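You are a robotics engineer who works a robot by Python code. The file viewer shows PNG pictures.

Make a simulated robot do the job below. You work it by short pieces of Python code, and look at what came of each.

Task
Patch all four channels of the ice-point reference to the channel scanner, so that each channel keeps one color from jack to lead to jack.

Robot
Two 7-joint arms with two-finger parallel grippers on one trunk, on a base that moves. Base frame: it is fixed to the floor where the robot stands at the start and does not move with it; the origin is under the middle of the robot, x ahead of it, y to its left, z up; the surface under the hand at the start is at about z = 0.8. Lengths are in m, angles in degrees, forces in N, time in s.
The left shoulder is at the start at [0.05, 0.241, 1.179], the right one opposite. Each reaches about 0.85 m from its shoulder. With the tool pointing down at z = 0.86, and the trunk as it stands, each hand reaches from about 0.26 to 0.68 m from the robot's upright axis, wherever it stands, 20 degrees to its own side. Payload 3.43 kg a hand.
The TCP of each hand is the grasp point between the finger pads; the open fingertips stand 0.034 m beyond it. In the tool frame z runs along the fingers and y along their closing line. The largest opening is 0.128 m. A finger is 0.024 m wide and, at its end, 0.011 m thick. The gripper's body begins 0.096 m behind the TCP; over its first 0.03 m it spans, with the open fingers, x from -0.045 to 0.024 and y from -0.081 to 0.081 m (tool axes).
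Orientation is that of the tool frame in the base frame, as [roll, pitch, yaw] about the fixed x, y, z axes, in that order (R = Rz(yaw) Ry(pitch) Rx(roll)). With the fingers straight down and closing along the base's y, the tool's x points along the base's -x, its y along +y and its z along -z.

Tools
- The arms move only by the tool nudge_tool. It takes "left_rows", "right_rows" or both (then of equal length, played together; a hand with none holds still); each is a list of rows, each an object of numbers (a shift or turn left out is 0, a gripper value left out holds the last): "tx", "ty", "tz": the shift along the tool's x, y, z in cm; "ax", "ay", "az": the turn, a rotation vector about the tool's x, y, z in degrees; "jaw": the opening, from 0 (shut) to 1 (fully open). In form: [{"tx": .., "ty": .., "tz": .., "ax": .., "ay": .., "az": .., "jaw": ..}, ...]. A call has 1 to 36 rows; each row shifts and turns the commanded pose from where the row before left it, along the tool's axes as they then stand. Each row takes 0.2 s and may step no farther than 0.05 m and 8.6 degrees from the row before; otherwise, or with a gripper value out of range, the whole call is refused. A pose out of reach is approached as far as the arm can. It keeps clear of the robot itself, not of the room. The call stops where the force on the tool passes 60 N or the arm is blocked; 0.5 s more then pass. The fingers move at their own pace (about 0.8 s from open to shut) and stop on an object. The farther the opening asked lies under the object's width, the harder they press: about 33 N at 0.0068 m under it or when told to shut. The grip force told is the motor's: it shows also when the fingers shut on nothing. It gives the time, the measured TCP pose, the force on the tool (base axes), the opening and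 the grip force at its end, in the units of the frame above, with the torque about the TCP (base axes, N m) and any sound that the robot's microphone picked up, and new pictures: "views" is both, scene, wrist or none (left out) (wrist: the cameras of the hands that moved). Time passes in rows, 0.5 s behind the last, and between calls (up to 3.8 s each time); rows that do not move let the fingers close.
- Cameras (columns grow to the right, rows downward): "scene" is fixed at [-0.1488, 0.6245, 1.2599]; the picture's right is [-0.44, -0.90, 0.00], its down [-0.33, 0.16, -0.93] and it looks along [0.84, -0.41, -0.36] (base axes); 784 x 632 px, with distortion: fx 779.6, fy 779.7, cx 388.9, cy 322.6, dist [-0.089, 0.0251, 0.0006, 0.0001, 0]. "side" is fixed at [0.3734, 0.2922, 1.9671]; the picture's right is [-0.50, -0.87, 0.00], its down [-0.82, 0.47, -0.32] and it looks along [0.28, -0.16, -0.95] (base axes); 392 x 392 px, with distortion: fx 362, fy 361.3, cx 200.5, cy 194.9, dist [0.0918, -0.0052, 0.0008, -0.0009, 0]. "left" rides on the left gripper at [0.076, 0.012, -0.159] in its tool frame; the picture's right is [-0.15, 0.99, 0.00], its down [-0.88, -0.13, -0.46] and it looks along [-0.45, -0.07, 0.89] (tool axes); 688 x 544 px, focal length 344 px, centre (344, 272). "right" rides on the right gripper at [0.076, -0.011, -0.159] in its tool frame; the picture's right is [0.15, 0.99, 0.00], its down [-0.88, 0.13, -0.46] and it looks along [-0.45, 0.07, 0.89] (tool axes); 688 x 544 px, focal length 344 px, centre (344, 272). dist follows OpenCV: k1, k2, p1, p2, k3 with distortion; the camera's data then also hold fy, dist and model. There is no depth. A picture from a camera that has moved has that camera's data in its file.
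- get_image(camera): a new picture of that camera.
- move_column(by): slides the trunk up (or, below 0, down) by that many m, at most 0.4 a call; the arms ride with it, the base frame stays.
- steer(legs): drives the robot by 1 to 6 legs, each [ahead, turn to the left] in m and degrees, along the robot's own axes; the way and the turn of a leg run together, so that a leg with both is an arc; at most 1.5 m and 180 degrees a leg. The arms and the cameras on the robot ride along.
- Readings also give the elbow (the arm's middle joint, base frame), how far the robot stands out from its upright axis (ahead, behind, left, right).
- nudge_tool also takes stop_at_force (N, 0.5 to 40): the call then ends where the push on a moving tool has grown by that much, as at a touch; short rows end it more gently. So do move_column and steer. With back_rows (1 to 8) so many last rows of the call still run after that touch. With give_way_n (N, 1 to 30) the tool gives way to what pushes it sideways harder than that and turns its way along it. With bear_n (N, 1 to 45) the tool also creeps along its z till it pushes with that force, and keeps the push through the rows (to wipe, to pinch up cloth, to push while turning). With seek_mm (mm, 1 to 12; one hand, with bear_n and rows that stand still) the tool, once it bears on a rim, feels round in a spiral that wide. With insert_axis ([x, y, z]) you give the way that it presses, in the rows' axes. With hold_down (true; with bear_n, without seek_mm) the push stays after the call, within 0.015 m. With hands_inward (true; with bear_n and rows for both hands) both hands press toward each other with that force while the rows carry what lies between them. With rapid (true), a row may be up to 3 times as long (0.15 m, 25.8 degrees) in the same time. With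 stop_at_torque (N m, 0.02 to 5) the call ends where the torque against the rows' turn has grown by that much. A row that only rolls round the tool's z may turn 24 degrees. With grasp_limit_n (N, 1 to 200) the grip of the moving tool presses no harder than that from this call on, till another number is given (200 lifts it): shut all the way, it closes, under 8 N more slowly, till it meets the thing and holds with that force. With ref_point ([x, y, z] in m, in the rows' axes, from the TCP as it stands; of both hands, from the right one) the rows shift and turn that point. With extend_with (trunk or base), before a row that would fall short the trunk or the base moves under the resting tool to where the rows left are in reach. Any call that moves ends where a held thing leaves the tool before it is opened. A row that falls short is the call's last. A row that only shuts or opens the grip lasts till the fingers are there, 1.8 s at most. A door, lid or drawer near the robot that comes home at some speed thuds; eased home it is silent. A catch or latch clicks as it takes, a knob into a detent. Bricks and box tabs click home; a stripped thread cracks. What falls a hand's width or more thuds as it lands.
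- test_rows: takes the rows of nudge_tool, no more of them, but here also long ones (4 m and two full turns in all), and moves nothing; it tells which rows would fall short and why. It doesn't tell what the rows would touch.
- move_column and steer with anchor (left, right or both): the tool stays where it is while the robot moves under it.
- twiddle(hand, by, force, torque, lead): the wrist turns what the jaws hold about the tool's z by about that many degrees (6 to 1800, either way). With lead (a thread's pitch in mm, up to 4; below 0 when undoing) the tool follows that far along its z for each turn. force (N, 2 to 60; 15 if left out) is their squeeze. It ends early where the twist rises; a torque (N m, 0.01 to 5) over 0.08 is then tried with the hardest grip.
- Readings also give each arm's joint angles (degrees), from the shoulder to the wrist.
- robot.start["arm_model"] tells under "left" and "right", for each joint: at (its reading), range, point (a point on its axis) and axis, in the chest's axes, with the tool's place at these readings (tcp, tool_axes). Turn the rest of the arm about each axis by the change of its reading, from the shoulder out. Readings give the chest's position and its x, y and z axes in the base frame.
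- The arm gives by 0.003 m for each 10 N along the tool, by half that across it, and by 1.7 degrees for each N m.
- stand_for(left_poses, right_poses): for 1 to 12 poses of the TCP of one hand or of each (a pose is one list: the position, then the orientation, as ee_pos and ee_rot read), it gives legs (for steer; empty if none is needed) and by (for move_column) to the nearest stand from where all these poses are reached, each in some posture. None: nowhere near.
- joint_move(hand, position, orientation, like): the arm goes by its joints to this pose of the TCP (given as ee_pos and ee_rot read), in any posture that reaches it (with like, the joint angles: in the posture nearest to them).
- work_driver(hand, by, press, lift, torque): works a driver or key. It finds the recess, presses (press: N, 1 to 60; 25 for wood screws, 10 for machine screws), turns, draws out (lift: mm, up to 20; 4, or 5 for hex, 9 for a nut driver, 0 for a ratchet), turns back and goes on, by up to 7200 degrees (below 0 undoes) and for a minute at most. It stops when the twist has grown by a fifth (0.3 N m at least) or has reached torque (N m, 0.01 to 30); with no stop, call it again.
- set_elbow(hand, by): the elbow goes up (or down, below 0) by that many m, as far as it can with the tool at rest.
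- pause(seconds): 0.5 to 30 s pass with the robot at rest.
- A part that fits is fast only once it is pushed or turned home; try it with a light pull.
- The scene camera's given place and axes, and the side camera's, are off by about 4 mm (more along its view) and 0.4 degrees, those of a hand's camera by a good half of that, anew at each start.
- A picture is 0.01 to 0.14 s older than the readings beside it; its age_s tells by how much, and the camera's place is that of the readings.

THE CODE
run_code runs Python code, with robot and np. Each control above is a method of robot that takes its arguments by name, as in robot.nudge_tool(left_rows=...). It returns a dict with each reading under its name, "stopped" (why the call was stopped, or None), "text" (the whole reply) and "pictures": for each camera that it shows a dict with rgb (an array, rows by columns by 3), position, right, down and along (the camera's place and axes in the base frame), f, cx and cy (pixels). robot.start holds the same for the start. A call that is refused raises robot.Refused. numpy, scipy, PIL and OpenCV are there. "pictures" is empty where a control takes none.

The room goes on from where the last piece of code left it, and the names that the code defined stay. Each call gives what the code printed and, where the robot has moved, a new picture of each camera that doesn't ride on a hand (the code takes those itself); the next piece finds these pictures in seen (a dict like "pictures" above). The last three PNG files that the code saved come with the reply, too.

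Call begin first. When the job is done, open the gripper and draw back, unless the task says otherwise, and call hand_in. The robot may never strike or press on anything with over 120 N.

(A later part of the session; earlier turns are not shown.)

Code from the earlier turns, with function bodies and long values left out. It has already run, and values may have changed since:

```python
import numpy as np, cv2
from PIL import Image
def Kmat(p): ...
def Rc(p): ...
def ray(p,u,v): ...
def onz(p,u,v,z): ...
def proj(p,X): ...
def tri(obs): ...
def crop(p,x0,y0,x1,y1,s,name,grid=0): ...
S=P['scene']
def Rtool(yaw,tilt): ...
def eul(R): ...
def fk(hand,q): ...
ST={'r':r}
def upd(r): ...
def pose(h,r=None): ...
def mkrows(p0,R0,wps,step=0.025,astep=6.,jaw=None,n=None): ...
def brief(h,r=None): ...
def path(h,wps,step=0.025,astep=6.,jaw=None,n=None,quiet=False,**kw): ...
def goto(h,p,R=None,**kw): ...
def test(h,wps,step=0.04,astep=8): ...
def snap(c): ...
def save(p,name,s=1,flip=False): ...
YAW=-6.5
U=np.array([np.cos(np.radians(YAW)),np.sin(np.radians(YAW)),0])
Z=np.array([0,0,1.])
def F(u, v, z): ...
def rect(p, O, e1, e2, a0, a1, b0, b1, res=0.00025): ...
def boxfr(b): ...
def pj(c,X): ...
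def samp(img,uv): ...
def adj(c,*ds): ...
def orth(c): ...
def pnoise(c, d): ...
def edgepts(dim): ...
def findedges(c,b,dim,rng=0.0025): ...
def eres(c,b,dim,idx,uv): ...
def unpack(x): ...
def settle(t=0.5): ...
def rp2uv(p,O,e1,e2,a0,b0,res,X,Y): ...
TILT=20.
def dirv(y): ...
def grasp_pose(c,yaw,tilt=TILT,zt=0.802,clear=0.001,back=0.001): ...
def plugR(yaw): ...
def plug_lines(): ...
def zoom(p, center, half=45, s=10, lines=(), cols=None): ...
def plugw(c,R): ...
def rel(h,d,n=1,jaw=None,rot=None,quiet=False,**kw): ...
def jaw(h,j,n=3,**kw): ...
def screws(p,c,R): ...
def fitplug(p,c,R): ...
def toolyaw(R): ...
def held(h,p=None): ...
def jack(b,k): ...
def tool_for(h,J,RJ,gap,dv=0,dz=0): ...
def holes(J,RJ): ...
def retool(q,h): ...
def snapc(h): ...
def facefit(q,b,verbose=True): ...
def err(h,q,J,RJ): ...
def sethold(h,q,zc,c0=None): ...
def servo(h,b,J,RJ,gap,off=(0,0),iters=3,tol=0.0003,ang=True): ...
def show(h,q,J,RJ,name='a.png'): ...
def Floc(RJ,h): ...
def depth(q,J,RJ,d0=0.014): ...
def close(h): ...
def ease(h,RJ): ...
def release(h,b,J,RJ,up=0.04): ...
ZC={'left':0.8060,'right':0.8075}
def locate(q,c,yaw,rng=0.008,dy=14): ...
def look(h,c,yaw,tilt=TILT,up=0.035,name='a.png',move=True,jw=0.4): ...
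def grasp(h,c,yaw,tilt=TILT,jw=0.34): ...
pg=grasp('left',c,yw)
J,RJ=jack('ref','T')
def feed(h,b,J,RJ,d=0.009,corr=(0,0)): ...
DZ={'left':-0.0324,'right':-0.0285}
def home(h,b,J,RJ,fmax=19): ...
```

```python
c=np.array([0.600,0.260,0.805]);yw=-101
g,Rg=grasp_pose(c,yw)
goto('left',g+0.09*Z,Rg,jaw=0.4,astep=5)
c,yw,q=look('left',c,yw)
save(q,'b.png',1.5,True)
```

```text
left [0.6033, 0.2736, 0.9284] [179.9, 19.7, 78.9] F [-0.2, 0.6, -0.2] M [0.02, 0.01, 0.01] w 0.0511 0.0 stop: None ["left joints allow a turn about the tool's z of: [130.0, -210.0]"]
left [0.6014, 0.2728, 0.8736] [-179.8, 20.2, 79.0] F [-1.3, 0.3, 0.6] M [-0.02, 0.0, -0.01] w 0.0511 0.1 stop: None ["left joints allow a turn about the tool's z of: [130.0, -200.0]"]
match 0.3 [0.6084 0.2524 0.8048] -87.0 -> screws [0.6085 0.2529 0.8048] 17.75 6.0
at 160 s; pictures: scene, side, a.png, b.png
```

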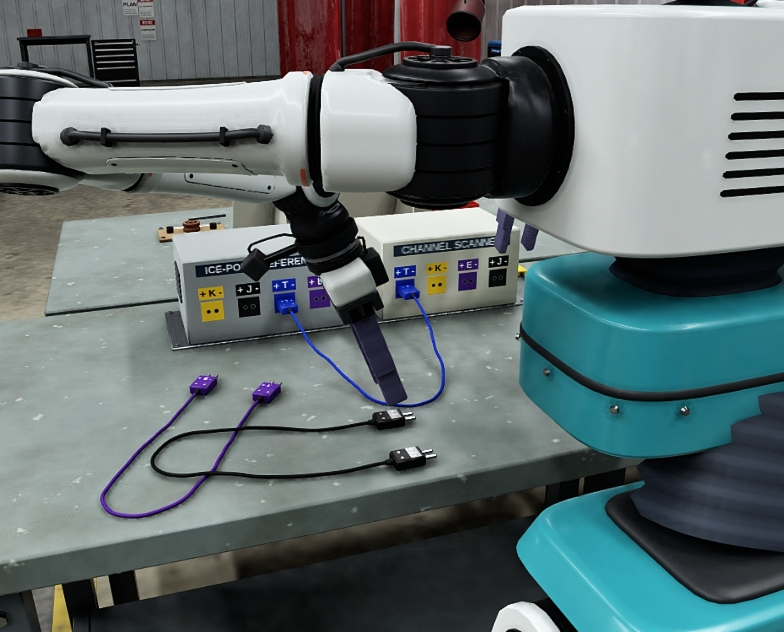

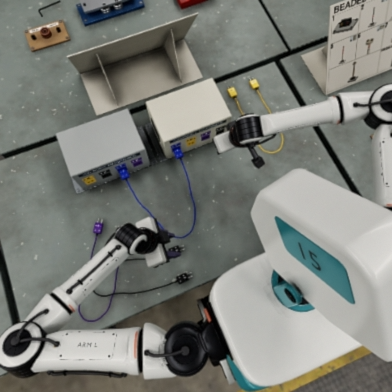

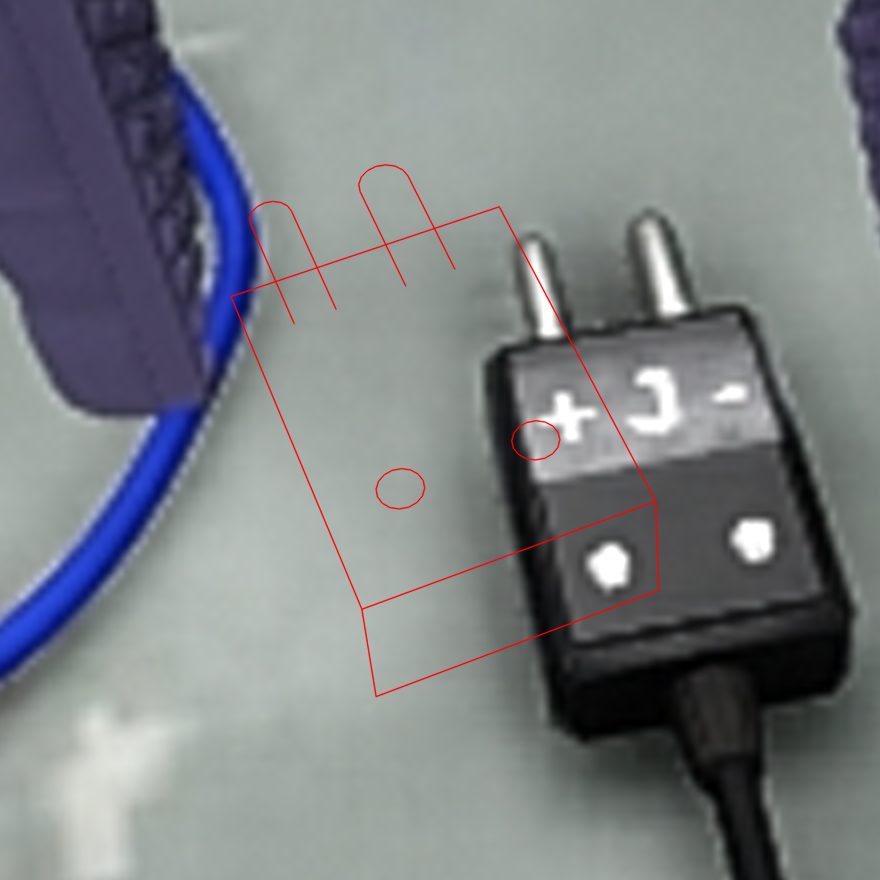

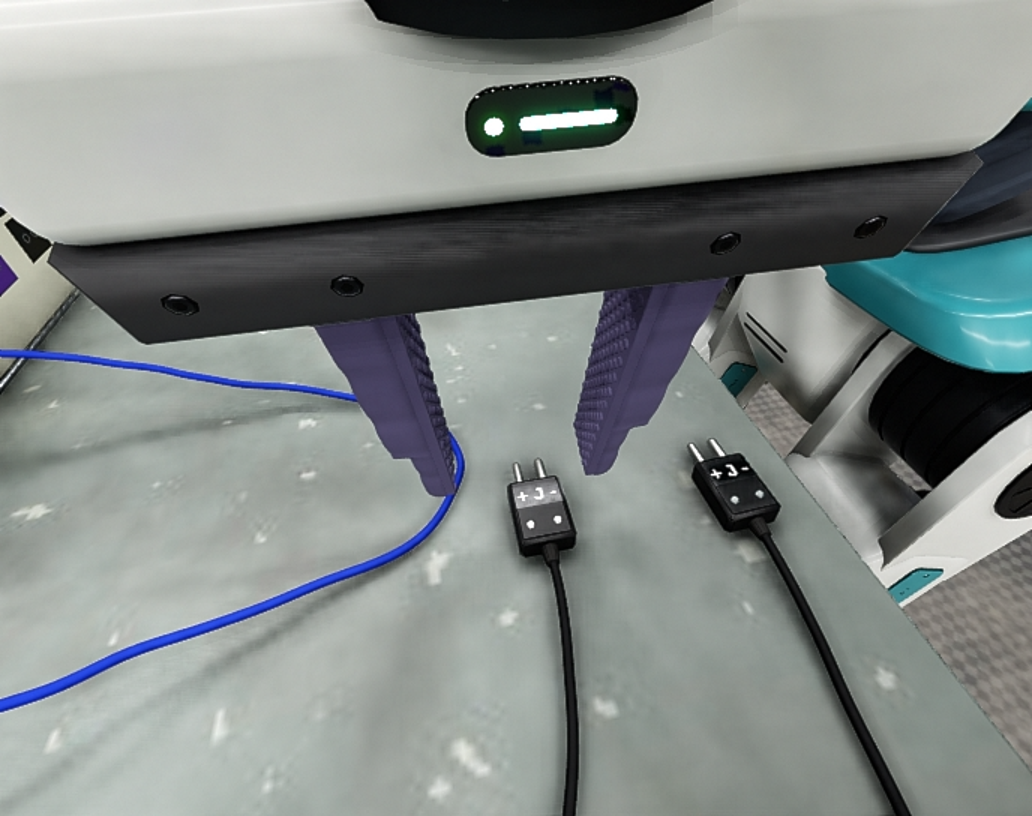

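```python
def z2w(q,center,half,s,X,Y,z):
    cc=pj(q,np.array(center));return onz(q,cc[0]+half-X/s,cc[1]+half-Y/s,z)
zc=ZC['left']
a=z2w(q,c,55,8,608,565,zc+0.0066);b=z2w(q,c,55,8,753,540,zc+0.0066)
t_=(z2w(q,c,55,8,532,238,zc)+z2w(q,c,55,8,648,216,zc))/2
m=(a+b)/2;yw=np.degrees(np.arctan2(t_[1]-m[1],t_[0]-m[0]));c=m+0.008*dirv(yw)-0.0066*Z
print(c,yw,np.linalg.norm(t_[:2]-m[:2]))
c,sp,d=fitplug(q,c,plugR(yw));print(c,sp,d)
def grasp(h,c,yaw,tilt=TILT,jw=0.34,name='a.png'):
    g,Rg=grasp_pose(c,yaw,tilt)
    goto(h,g+0.02*Z,Rg,jaw=jw,step=0.01,quiet=True);settle()
    q=snapc(h);c1,sp,d=fitplug(q,c,plugR(yaw));print('refit',((c1-c)*1000).round(1),round(sp*1000,2),round(d,1))
    if abs(sp-0.0118)>0.0007 or np.linalg.norm(c1-c)>0.004:
        Image.fromarray(zoom(q,c,55,8,plugw(c,plugR(yaw)))).save(name);print('bad fit');return None
    c=c1;g,Rg=grasp_pose(c,yaw,tilt)
    rows=mkrows(q['tp'],q['tR'],[(g+0.004*Z,Rg)],step=0.005)
    r=upd(robot.nudge_tool(**{h+'_rows':rows},stop_at_force=5));brief(h)
    if r['stopped']: return None
    r=rel(h,-0.012*Z,n=12,stop_at_force=3,quiet=True);settle()
    print('touch: cam tcp',snapc(h)['tp'],pose(h)[0])
    if pose(h)[0][2]>g[2]+0.002: print('too high');return None
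    upd(robot.nudge_tool(**{h+'_rows':[{'jaw':0.3}]}))
    close(h)
    pg=snapc(h)
    c0=pg['tp']+pg['tR']@np.array({'left':[-0.0022,0.0011,0.0353],'right':[-0.0022,-0.0003,0.0311]}[h])
    sethold(h,pg,pg['tp'][2]+DZ[h],c0)
    Image.fromarray(zoom(pg,held(h,pg)[0],45,9,plugw(*held(h,pg)))).save(name)
    return pg
Image.fromarray(zoom(q,c,55,8,plugw(c,plugR(yw)))).save('a.png')
```

```text
[0.5935 0.2674 0.8048] -99.27240970034131 0.04100611204044831
[0.5934 0.2674 0.8048] 0.011812642068376374 0.7885485022726201
at 160 s; pictures: a.png
```

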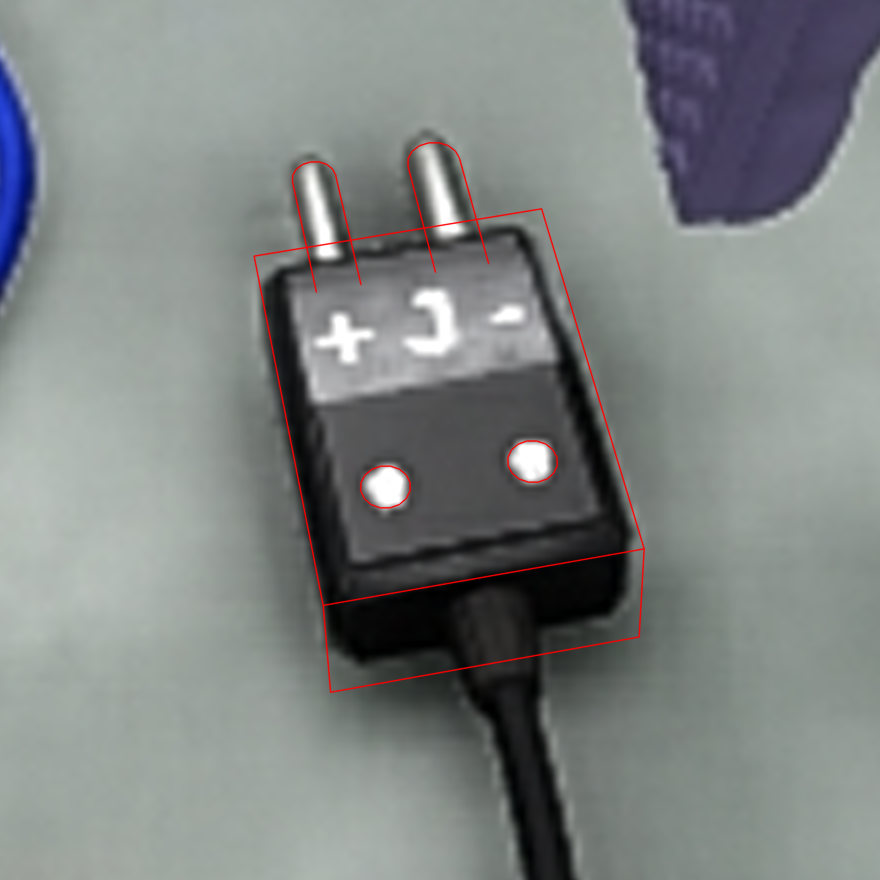

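```python
pg=grasp('left',c,yw,jw=0.32)
```

```text
refit [-0.9  0.   0. ] 11.76 1.0
left [0.5955, 0.2792, 0.843] [179.8, 19.7, 80.9] F [-0.4, -0.2, 0.3] M [0.01, -0.03, 0.0] w 0.0413 0.1 stop: None ["left joints allow a turn about the tool's z of: [140.0, -200.0]"]
left [0.5954, 0.2783, 0.8357] [179.9, 19.7, 80.9] F [0.3, 1.7, 0.3] M [-0.01, 0.01, 0.01] w 0.0414 0.6 stop: stopped in row 11 (left hand): the force on the tool changed by as much as was asked; the commanded pose now lies on the row's line, as far along as the tool got ["left joints allow a turn about the tool's z of: [140.0, -200.0]", "stopped in row 11 (left hand): the force on the tool changed by as much as was asked; the commanded pose now lies on the row's line, as far along as the tool got"]
touch: cam tcp [0.5944 0.2793 0.8356] [0.5954 0.2782 0.8357]
left [0.5957, 0.2786, 0.8372] [179.9, 19.7, 80.9] F [-0.8, -0.3, -0.6] M [0.0, 0.0, 0.01] w 0.0241 33.1 stop: None ["left joints allow a turn about the tool's z of: [140.0, -200.0]"]
hold [-0.86  0.96 34.74] screws 11.81 -0.87
at 169 s; pictures: scene, side, a.png
```

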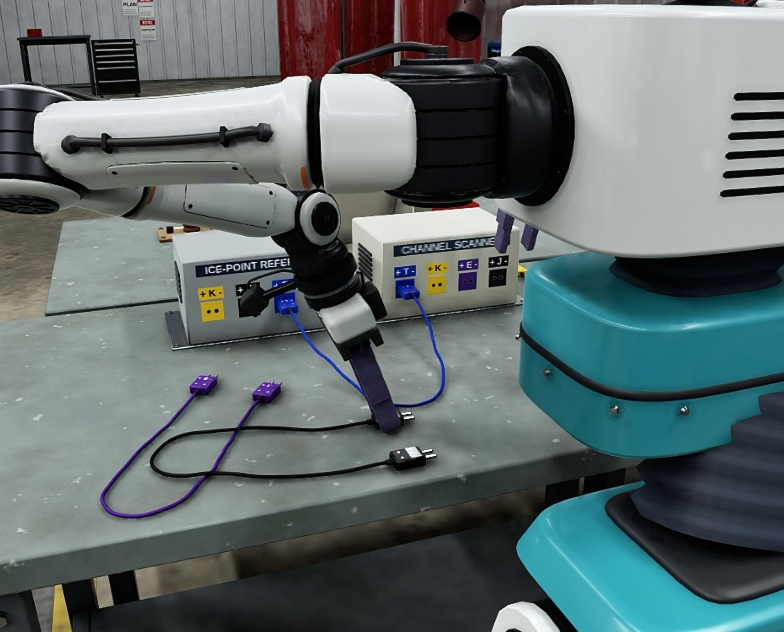

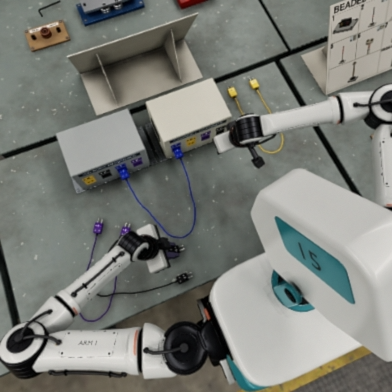

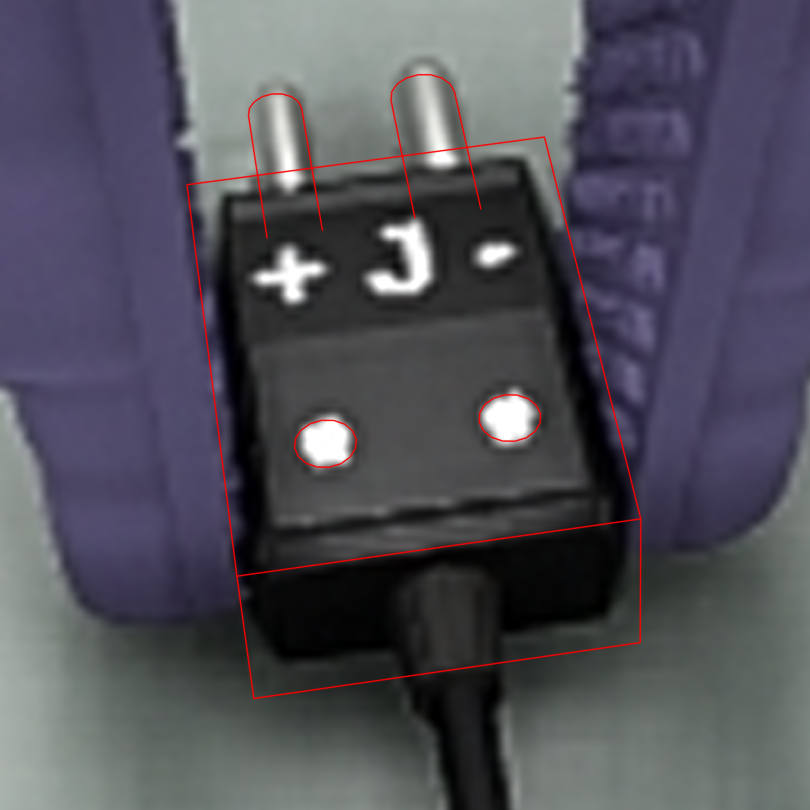

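```python
J,RJ=jack('ref','J')
t1,R1=tool_for('left',J,RJ,0.012)
p0,R0=pose('left')
w=[(p0+0.06*Z,R0),(np.array([0.66,0.30,0.96]),Rtool(-60,TILT)),(t1-0.08*U+0.07*Z,R1)]
test('left',w+[(t1,R1),tool_for('left',J,RJ,-0.035)])
path('left',w,step=0.012,astep=4);settle()
```

```text
19 every row is in reach
left [0.7784, 0.356, 0.9548] [179.9, 19.7, 173.4] F [0.3, -0.6, 0.5] M [0.05, 0.02, 0.02] w 0.0242 33.2 stop: None ["left joints allow a turn about the tool's z of: [220.0, -120.0]"]
at 176 s; pictures: scene, side
```

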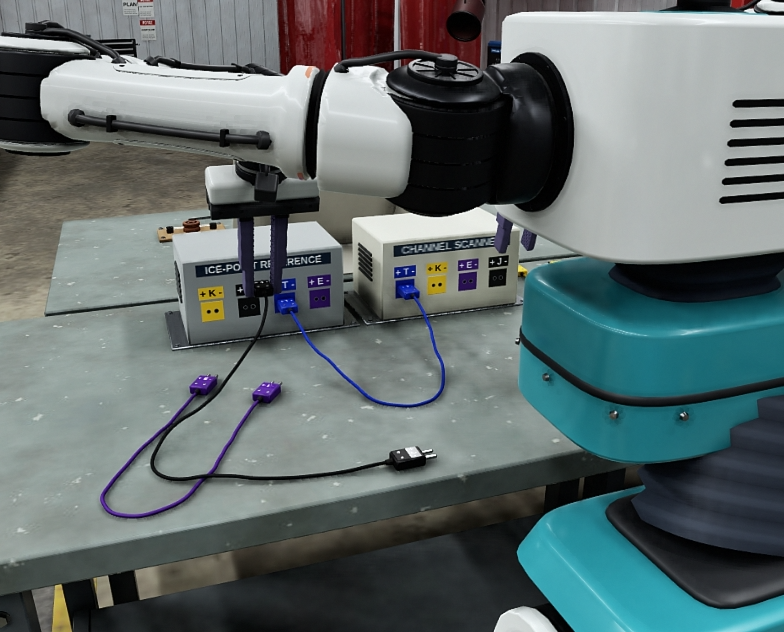

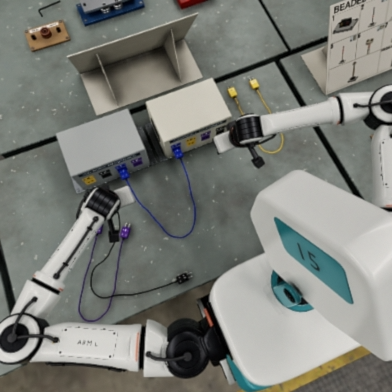

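```python
path('left',[(t1-0.015*U+0.02*Z,R1),(t1,R1)],step=0.01,stop_at_force=8);settle()
q=servo('left','ref',J,RJ,0.003,iters=2,tol=0.0005);show('left',q,J,RJ);brief('left')
```

```text
left [0.8605, 0.3501, 0.8844] [179.9, 19.7, 173.1] F [-0.6, -0.1, -0.3] M [-0.04, 0.01, 0.0] w 0.0242 32.7 stop: None ["left joints allow a turn about the tool's z of: [220.0, -130.0]"]
fit [ 1.36 -0.17 -0.44] [-0.01 -0.02 -0.07] inl 91 / 100
tip u,v,z mm [-10.37   1.82  -1.34] roll,pitch,yaw [-0.07 -0.03 -0.15]
fit [-0.02  0.55  0.69] [-0.09  0.01 -0.01] inl 85 / 98
tip u,v,z mm [-3.38 -0.42  0.05] roll,pitch,yaw [-0.1  -0.   -0.17]
left [0.8664, 0.3474, 0.8848] [179.9, 19.6, 173.1] F [-0.6, 0.4, 1.0] M [0.02, 0.01, -0.01] w 0.0242 33.0 stop: None []
at 183 s; pictures: scene, side, a.png
```

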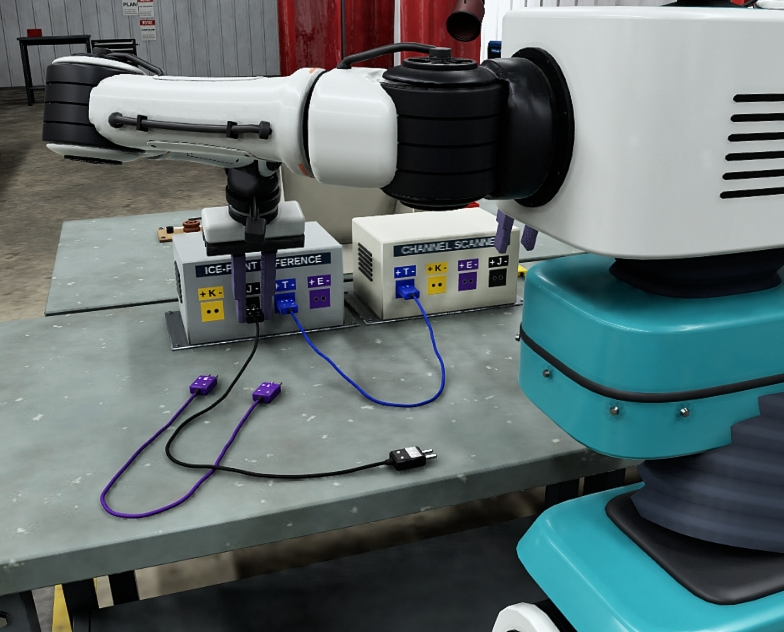

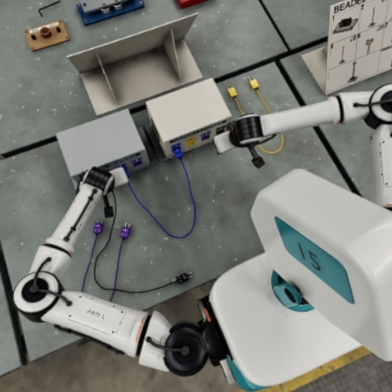

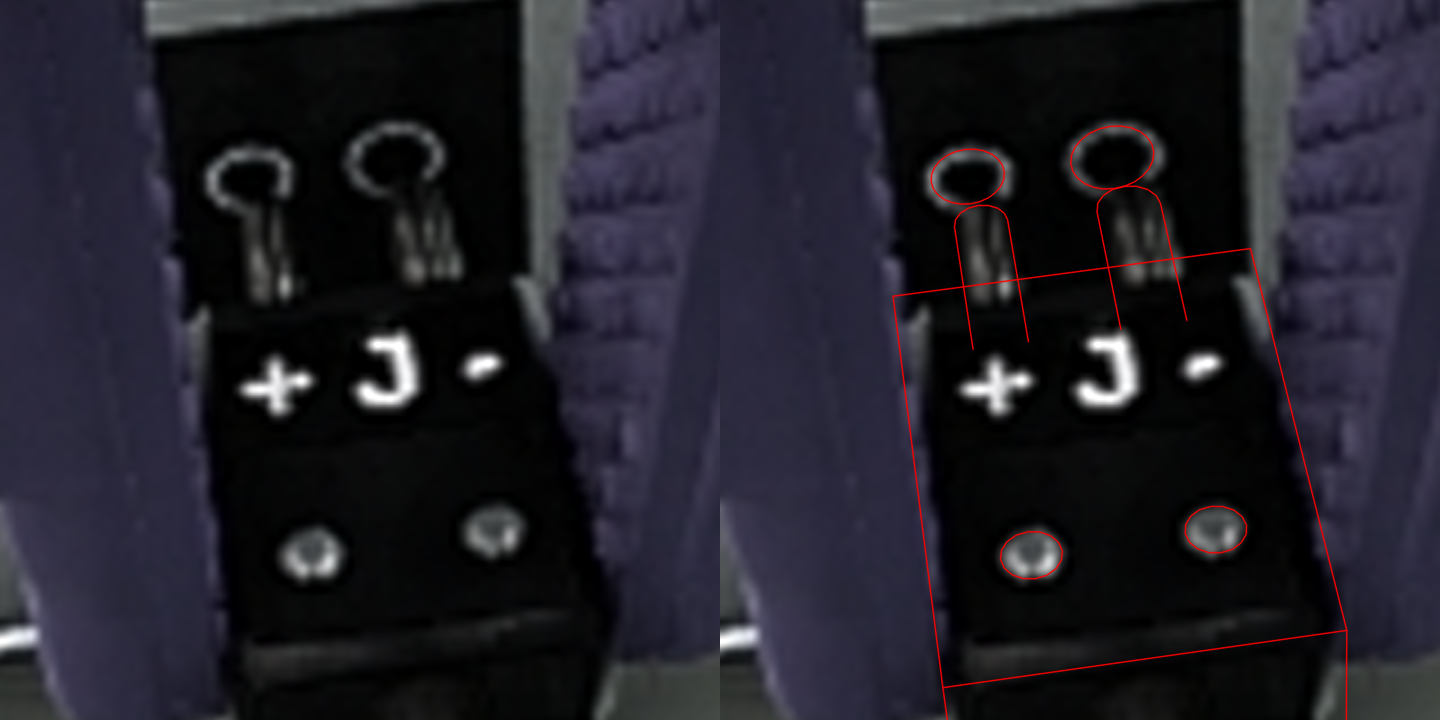

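```python
q,e,f=feed('left','ref',J,RJ,corr=(0.0005,0))
if e[0]>0.003: q,e,f=home('left','ref',J,RJ)
```

```text
left [0.8754, 0.3479, 0.8853] [180.0, 19.5, 173.2] F [-3.7, -0.2, 0.1] M [0.0, 0.09, -0.05] w 0.0242 32.9 stop: None ["left joints allow a turn about the tool's z of: [210.0, -130.0]"]
F uvz [-4.1 -0.6  0.2] M [-0.06  0.04 -0.05]
fit [ 1.05 -1.02  0.25] [-0.04  0.01 -0.07] inl 93 / 105
tip u,v,z mm [3.97 0.4  0.08] roll,pitch,yaw [-0.09  0.21 -0.17]
tip [6.93 0.37 0.09] F [-4.  -0.1  0.3] pitch 0.21
tip [8.21 0.33 0.14] F [-4.4  0.4  1. ] pitch 0.37
tip [9.32 0.33 0.1 ] F [-8.9 -0.7  1.4] pitch 0.62
tip [12.31  0.26  0.13] F [-9.5 -1.5  1.7] pitch 0.67
tip [14.29  0.27  0.11] F [-9.9 -0.1  1.1] pitch 0.66
tip [14.35  0.25  0.04] F [-16.4  -1.1   3. ] pitch 1.04
tip [14.36  0.21  0.02] F [-22.3  -0.3   3. ] pitch 1.45
left [0.8849, 0.3468, 0.8857] [180.0, 18.3, 173.1] F [-21.6, 1.7, 1.1] M [0.0, 0.34, 0.02] w 0.0239 33.4 stop: None ["left joints allow a turn about the tool's z of: [210.0, -130.0]"]
plug depth mm 15.16 v 0.13 screws 11.95 -0.3
at 195 s; pictures: scene, side, a.png
```

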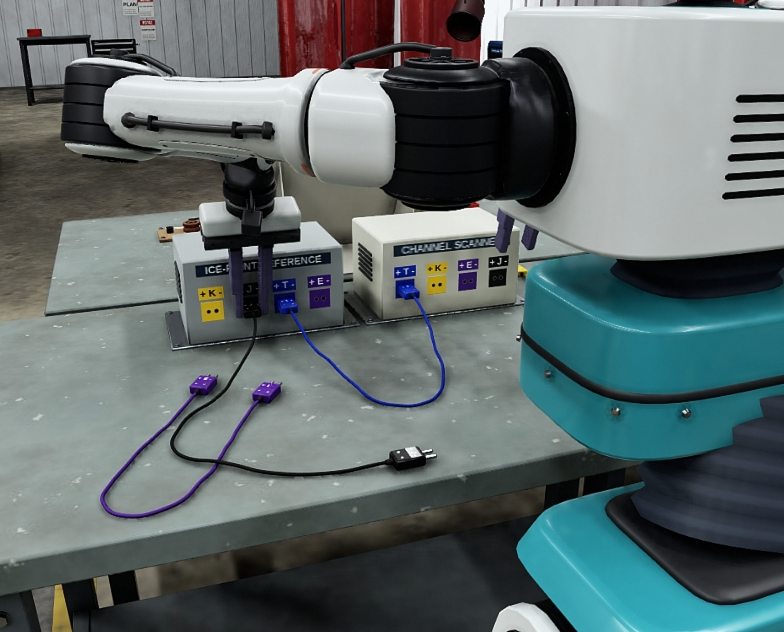

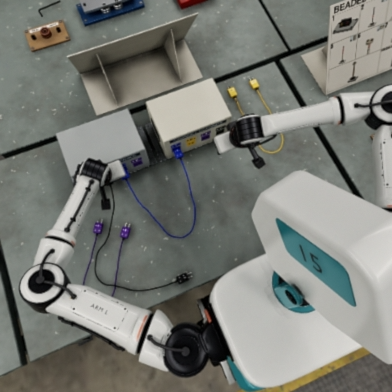

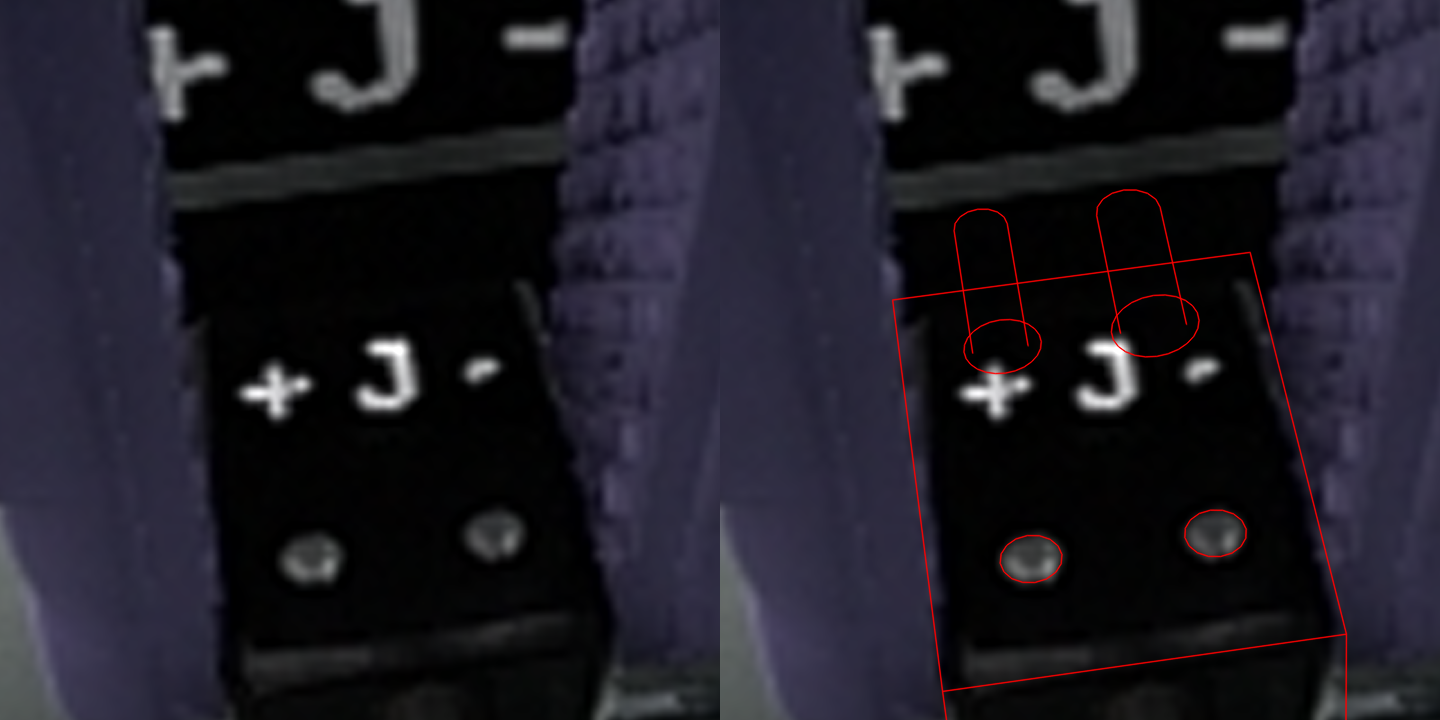

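```python
q=release('left','ref',J,RJ)
rel('left',0.04*Z-0.03*U,n=4)
tr=[(372,421),(340,429),(310,430),(270,428),(230,428),(195,431),(170,440),(156,454),(152,464),(158,472),(180,476),(215,474),(260,476),(310,476),(355,470),(390,461)]
W=np.array([onz(S,*uv,0.804) for uv in tr]);print('black length',np.linalg.norm(np.diff(W,axis=0),axis=1).sum())
r=upd(robot.steer(legs=[[-0.09,0]]));print(r['robot x, y, heading'],r['stopped'])
c=np.array([0.504,0.287,0.805]);yw=-98.5
g,Rg=grasp_pose(c,yw)
test('left',[(g+0.1*Z,Rg),(g,Rg),(g+0.16*Z,Rg)])
gp,Rp_=grasp_pose([0.68,0.0],-35)
test('left',[(g+0.16*Z,Rg),(gp+0.12*Z,Rp_),(gp,Rp_)])
```

```text
F uvz [-0.7 -0.3 -2.6] M [ 0.    0.06 -0.02]
left [0.8843, 0.3457, 0.8852] [180.0, 20.0, 173.2] F [0.3, 1.0, 0.3] M [-0.02, 0.02, 0.01] w 0.0343 0.1 stop: None ["left joints allow a turn about the tool's z of: [210.0, -130.0]"]
plug depth mm 14.29 v 0.38 screws 11.77 -0.5
left [0.8758, 0.3465, 0.9255] [-179.9, 20.0, 173.2] F [0.9, 0.2, -0.2] M [-0.02, 0.01, -0.01] w 0.0343 0.0 stop: None ["left joints allow a turn about the tool's z of: [210.0, -130.0]"]
plug depth mm 14.21 v 0.48 screws 12.0 -0.7
left [0.8477, 0.35, 0.9655] [-179.9, 20.1, 173.2] F [-0.4, -0.5, 0.4] M [0.02, 0.0, -0.01] w 0.0343 0.1 stop: None ["left joints allow a turn about the tool's z of: [210.0, -120.0]"]
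black length 0.5816479007962504
[0.1804, 0.1227, -6.1] None
20 every row is in reach
24 left hand would fall short: row 21, 22, 23, 24 (row 21: the arm would meet the other arm; short by 0.009 m and 2.0 degrees; the last pose is in reach with the trunk moved by 0.05 m; with extend_with the robot looks for a place from which the rows are in reach)
at 205 s; pictures: scene, side
```

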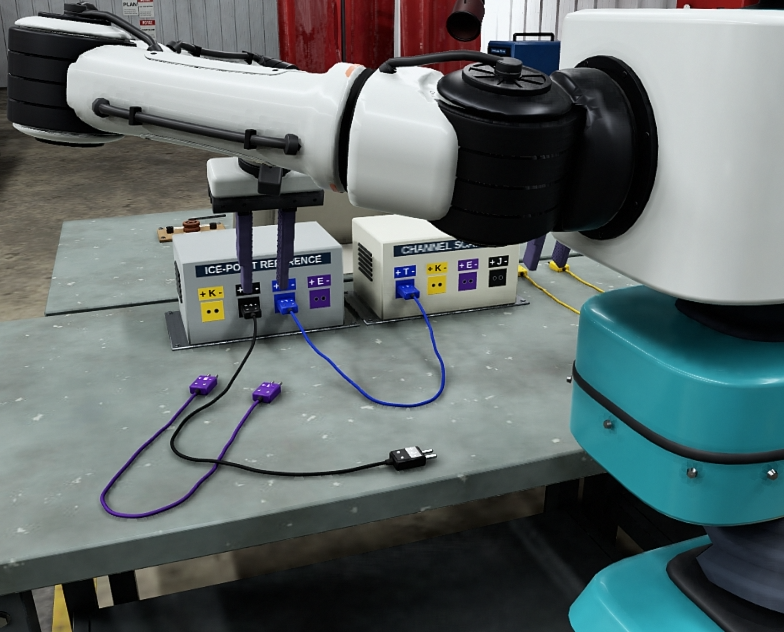

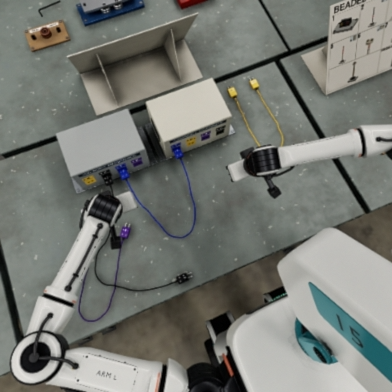

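```python
goto('right',[0.66,-0.30,0.99],Rtool(YAW,TILT))
c=np.array([0.504,0.287,0.805]);yw=-98.5
g,Rg=grasp_pose(c,yw)
goto('left',g+0.1*Z,Rg,jaw=0.4,astep=5)
goto('left',g+0.035*Z,Rg,step=0.02);settle()
q=snapc('left');c[2]=ZC['left']
c,sp,d=fitplug(q,c,plugR(yw));print(c,sp,d)
Image.fromarray(zoom(q,c,55,8,plugw(c,plugR(yw)))).save('a.png')
```

```text
right [0.6614, -0.2994, 0.9906] [179.9, 19.9, 173.3] F [-0.4, -0.1, 0.1] M [-0.01, 0.04, -0.01] w 0.0341 0.2 stop: None ["right joints allow a turn about the tool's z of: [310.0, -20.0]"]
left [0.5058, 0.3025, 0.9384] [179.9, 20.0, 81.5] F [0.4, 0.3, 0.1] M [-0.02, 0.01, 0.03] w 0.0515 0.0 stop: None ["left joints allow a turn about the tool's z of: [130.0, -210.0]"]
left [0.5051, 0.2973, 0.8764] [179.9, 20.0, 81.5] F [-0.2, -0.5, -0.5] M [-0.02, -0.02, -0.02] w 0.0515 0.1 stop: None ["left joints allow a turn about the tool's z of: [130.0, -200.0]"]
[0.5048 0.2856 0.8048] 0.011940761114549147 2.7077010934254675
at 215 s; pictures: scene, side, a.png
```

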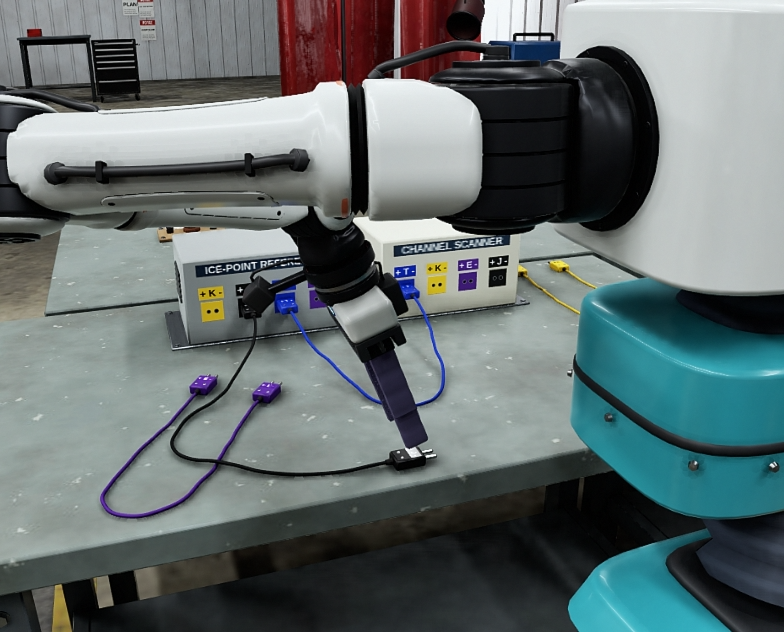

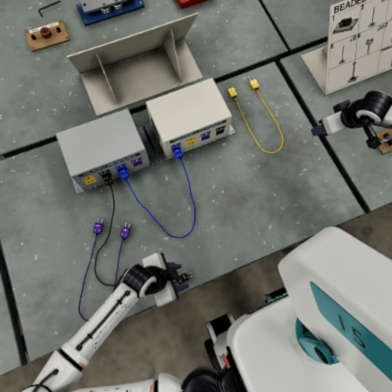

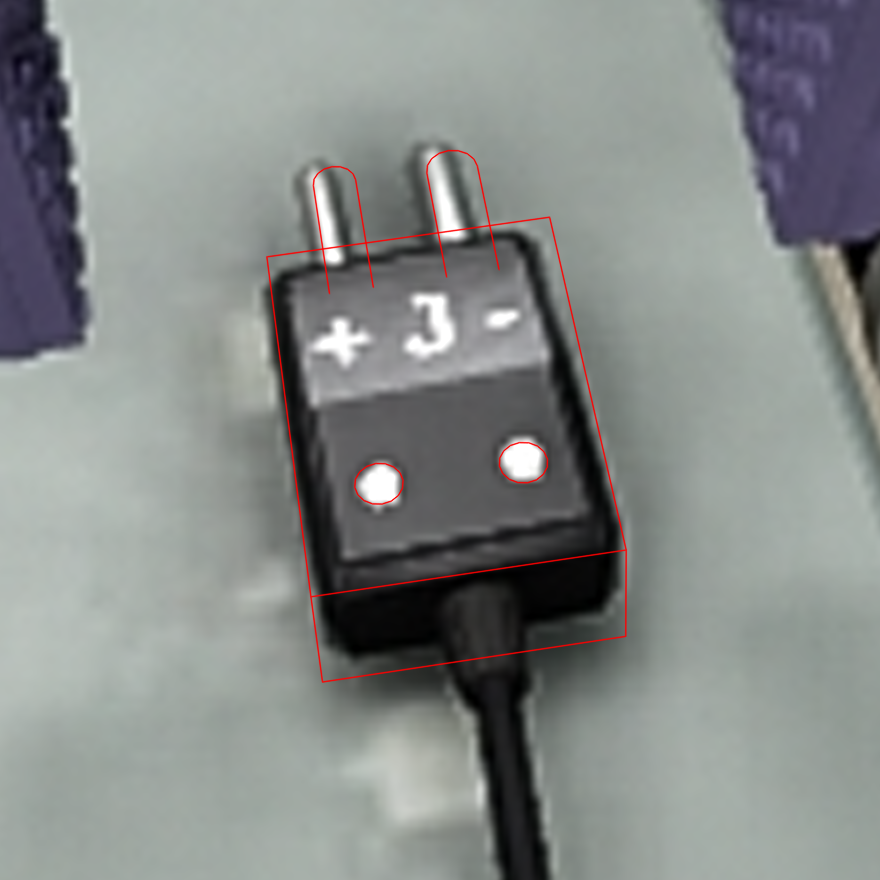

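```python
yw=-96
pg=grasp('left',c,yw,jw=0.31)
if pg is not None:
    p0,R0=pose('left')
    test('left',[(p0+0.22*Z,R0)])
    path('left',[(p0+0.20*Z,R0)],step=0.012);settle()
```

```text
refit [-0.3  1.5  0. ] 11.89 -0.2
left [0.5065, 0.2992, 0.8429] [-179.8, 20.1, 83.9] F [-0.1, 0.5, -0.2] M [0.02, -0.01, -0.01] w 0.0391 0.1 stop: None ["left joints allow a turn about the tool's z of: [140.0, -200.0]"]
left [0.5061, 0.2995, 0.8362] [-179.8, 19.9, 83.8] F [-0.4, 0.8, 0.2] M [0.01, 0.02, 0.0] w 0.0391 0.0 stop: stopped in row 11 (left hand): the force on the tool changed by as much as was asked; the commanded pose now lies on the row's line, as far along as the tool got ["left joints allow a turn about the tool's z of: [140.0, -200.0]", "stopped in row 11 (left hand): the force on the tool changed by as much as was asked; the commanded pose now lies on the row's line, as far along as the tool got"]
touch: cam tcp [0.5062 0.2993 0.836 ] [0.5063 0.2995 0.8362]
left [0.5056, 0.2986, 0.8356] [-179.8, 19.9, 83.8] F [1.1, 0.0, 0.3] M [0.02, -0.03, -0.01] w 0.0242 32.9 stop: None ["left joints allow a turn about the tool's z of: [140.0, -200.0]"]
hold [-1.63  0.97 35.07] screws 11.8 0.23
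6 every row is in reach
left [0.5048, 0.2978, 1.036] [-179.8, 19.9, 83.8] F [0.2, -0.1, -0.4] M [0.0, 0.02, 0.01] w 0.0242 33.0 stop: None ["left joints allow a turn about the tool's z of: [140.0, -200.0]"]
at 228 s; pictures: scene, side, a.png
```

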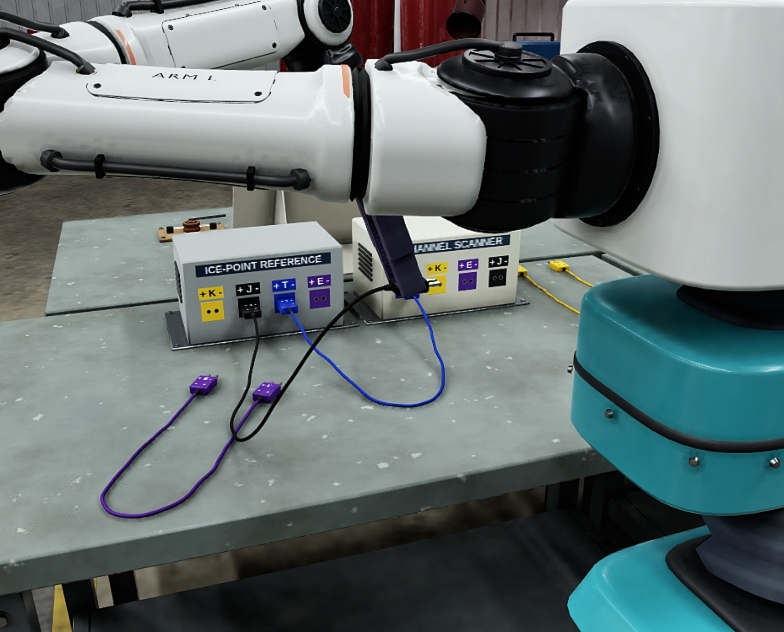

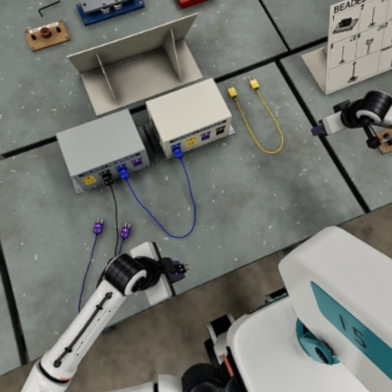

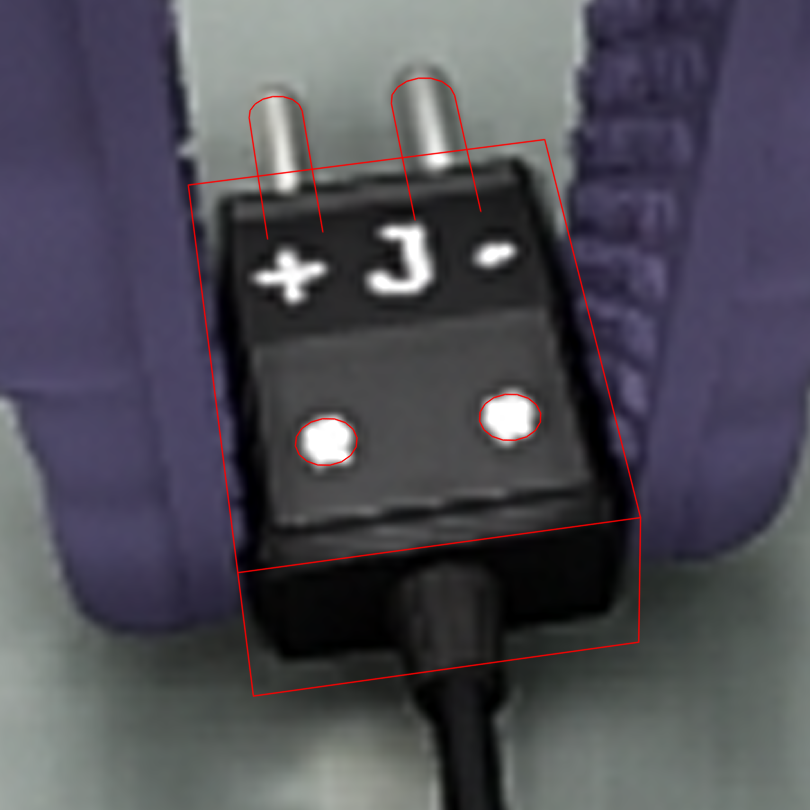

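```python
w=[(np.array([0.50,0.28,1.12]),Rtool(-90,TILT)),(np.array([0.54,0.14,1.10]),Rtool(-75,TILT))]
t=test('left',w)
if 'every row' in t['text']:
    path('left',w[:1],step=0.012,astep=4);s1=snap('scene')
    path('left',w[1:],step=0.012,astep=4);settle()
    crop(s1,120,250,480,520,3,'a.png')
```

```text
7 every row is in reach
left [0.4998, 0.2812, 1.1206] [179.9, 19.9, 90.1] F [-0.6, 0.9, -0.4] M [0.01, 0.0, 0.01] w 0.0242 32.8 stop: None ["left joints allow a turn about the tool's z of: [160.0, -190.0]"]
left [0.541, 0.1415, 1.0998] [179.8, 20.3, 105.2] F [0.6, 0.6, 0.8] M [-0.01, -0.03, -0.01] w 0.0242 32.5 stop: None ["left joints allow a turn about the tool's z of: [190.0, -200.0]"]
at 234 s; pictures: scene, side, a.png
```

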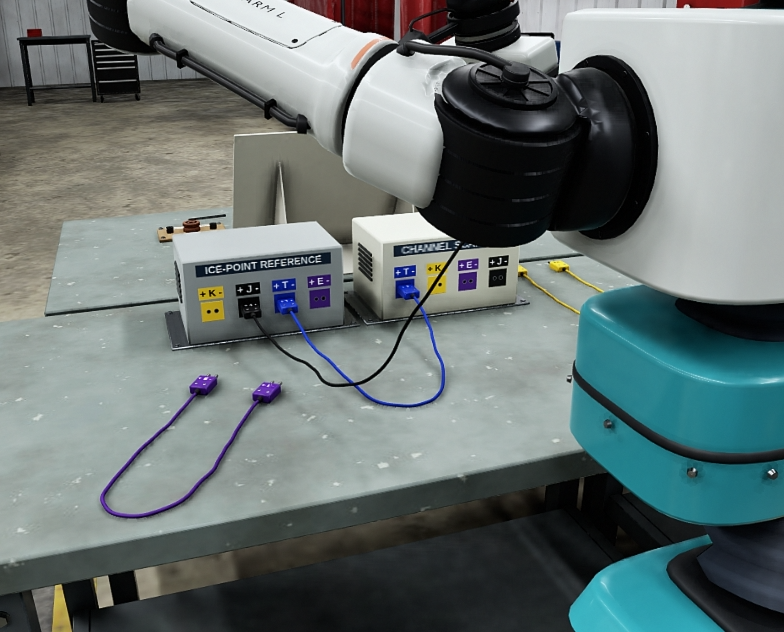

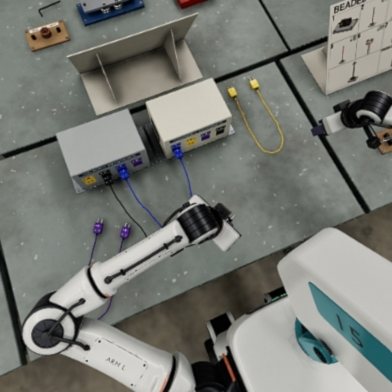

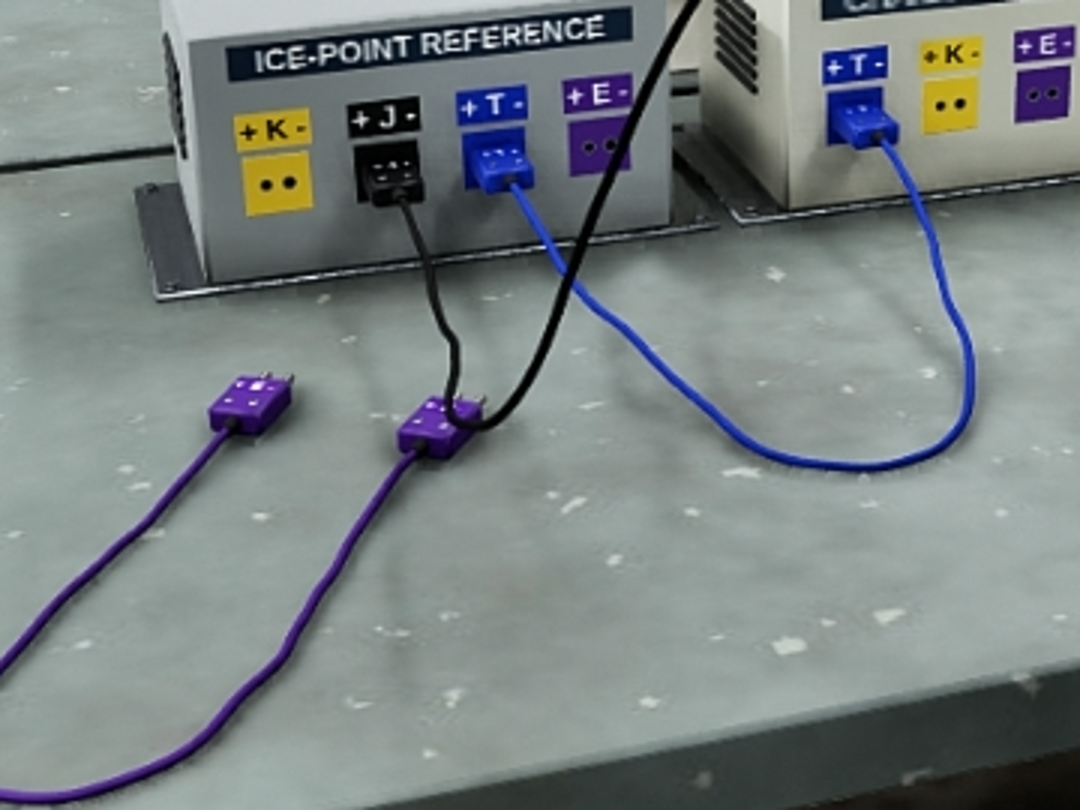

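```python
gp,Rp_=grasp_pose([0.68,0.0],-35)
w=[(np.array([0.61,0.04,1.0]),Rtool(-55,TILT)),(gp+0.05*Z,Rp_),(gp+0.006*Z,Rp_)]
t=test('left',w)
if 'every row' in t['text']:
    path('left',w,step=0.012,astep=4)
    def setdown(h):
        r=rel(h,-0.014*Z,n=14,stop_at_force=3);settle()
        jaw(h,0.32,n=4);q=snapc(h)
        rel(h,0.06*Z,n=5);return q
    q=setdown('left');settle()
    Image.fromarray(zoom(snapc('left'),[0.68,0,0.805],55,8)).save('a.png')
```

```text
10 every row is in reach
left [0.671, 0.0067, 0.8456] [179.5, 20.0, 145.0] F [0.5, 0.3, -1.0] M [-0.02, 0.02, 0.01] w 0.0242 32.7 stop: None ["left joints allow a turn about the tool's z of: [230.0, -160.0]"]
left [0.6712, 0.0077, 0.8369] [179.5, 20.0, 145.0] F [0.8, 0.6, -0.1] M [0.01, -0.01, -0.01] w 0.0242 32.8 stop: stopped in row 13 (left hand): the force on the tool changed by as much as was asked; the commanded pose now lies on the row's line, as far along as the tool got ["left joints allow a turn about the tool's z of: [230.0, -160.0]", "stopped in row 13 (left hand): the force on the tool changed by as much as was asked; the commanded pose now lies on the row's line, as far along as the tool got"]
left [0.6713, 0.0077, 0.8369] [179.5, 20.0, 145.0] F [-0.7, 0.0, -0.4] M [-0.03, 0.01, 0.04] w 0.0414 0.1 stop: None ["left joints allow a turn about the tool's z of: [230.0, -160.0]"]
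left [0.6707, 0.0069, 0.8966] [179.7, 20.0, 144.7] F [-0.1, 0.4, -0.5] M [0.02, 0.0, -0.02] w 0.0414 0.1 stop: None ["left joints allow a turn about the tool's z of: [230.0, -120.0]"]
at 247 s; pictures: scene, side, a.png
```

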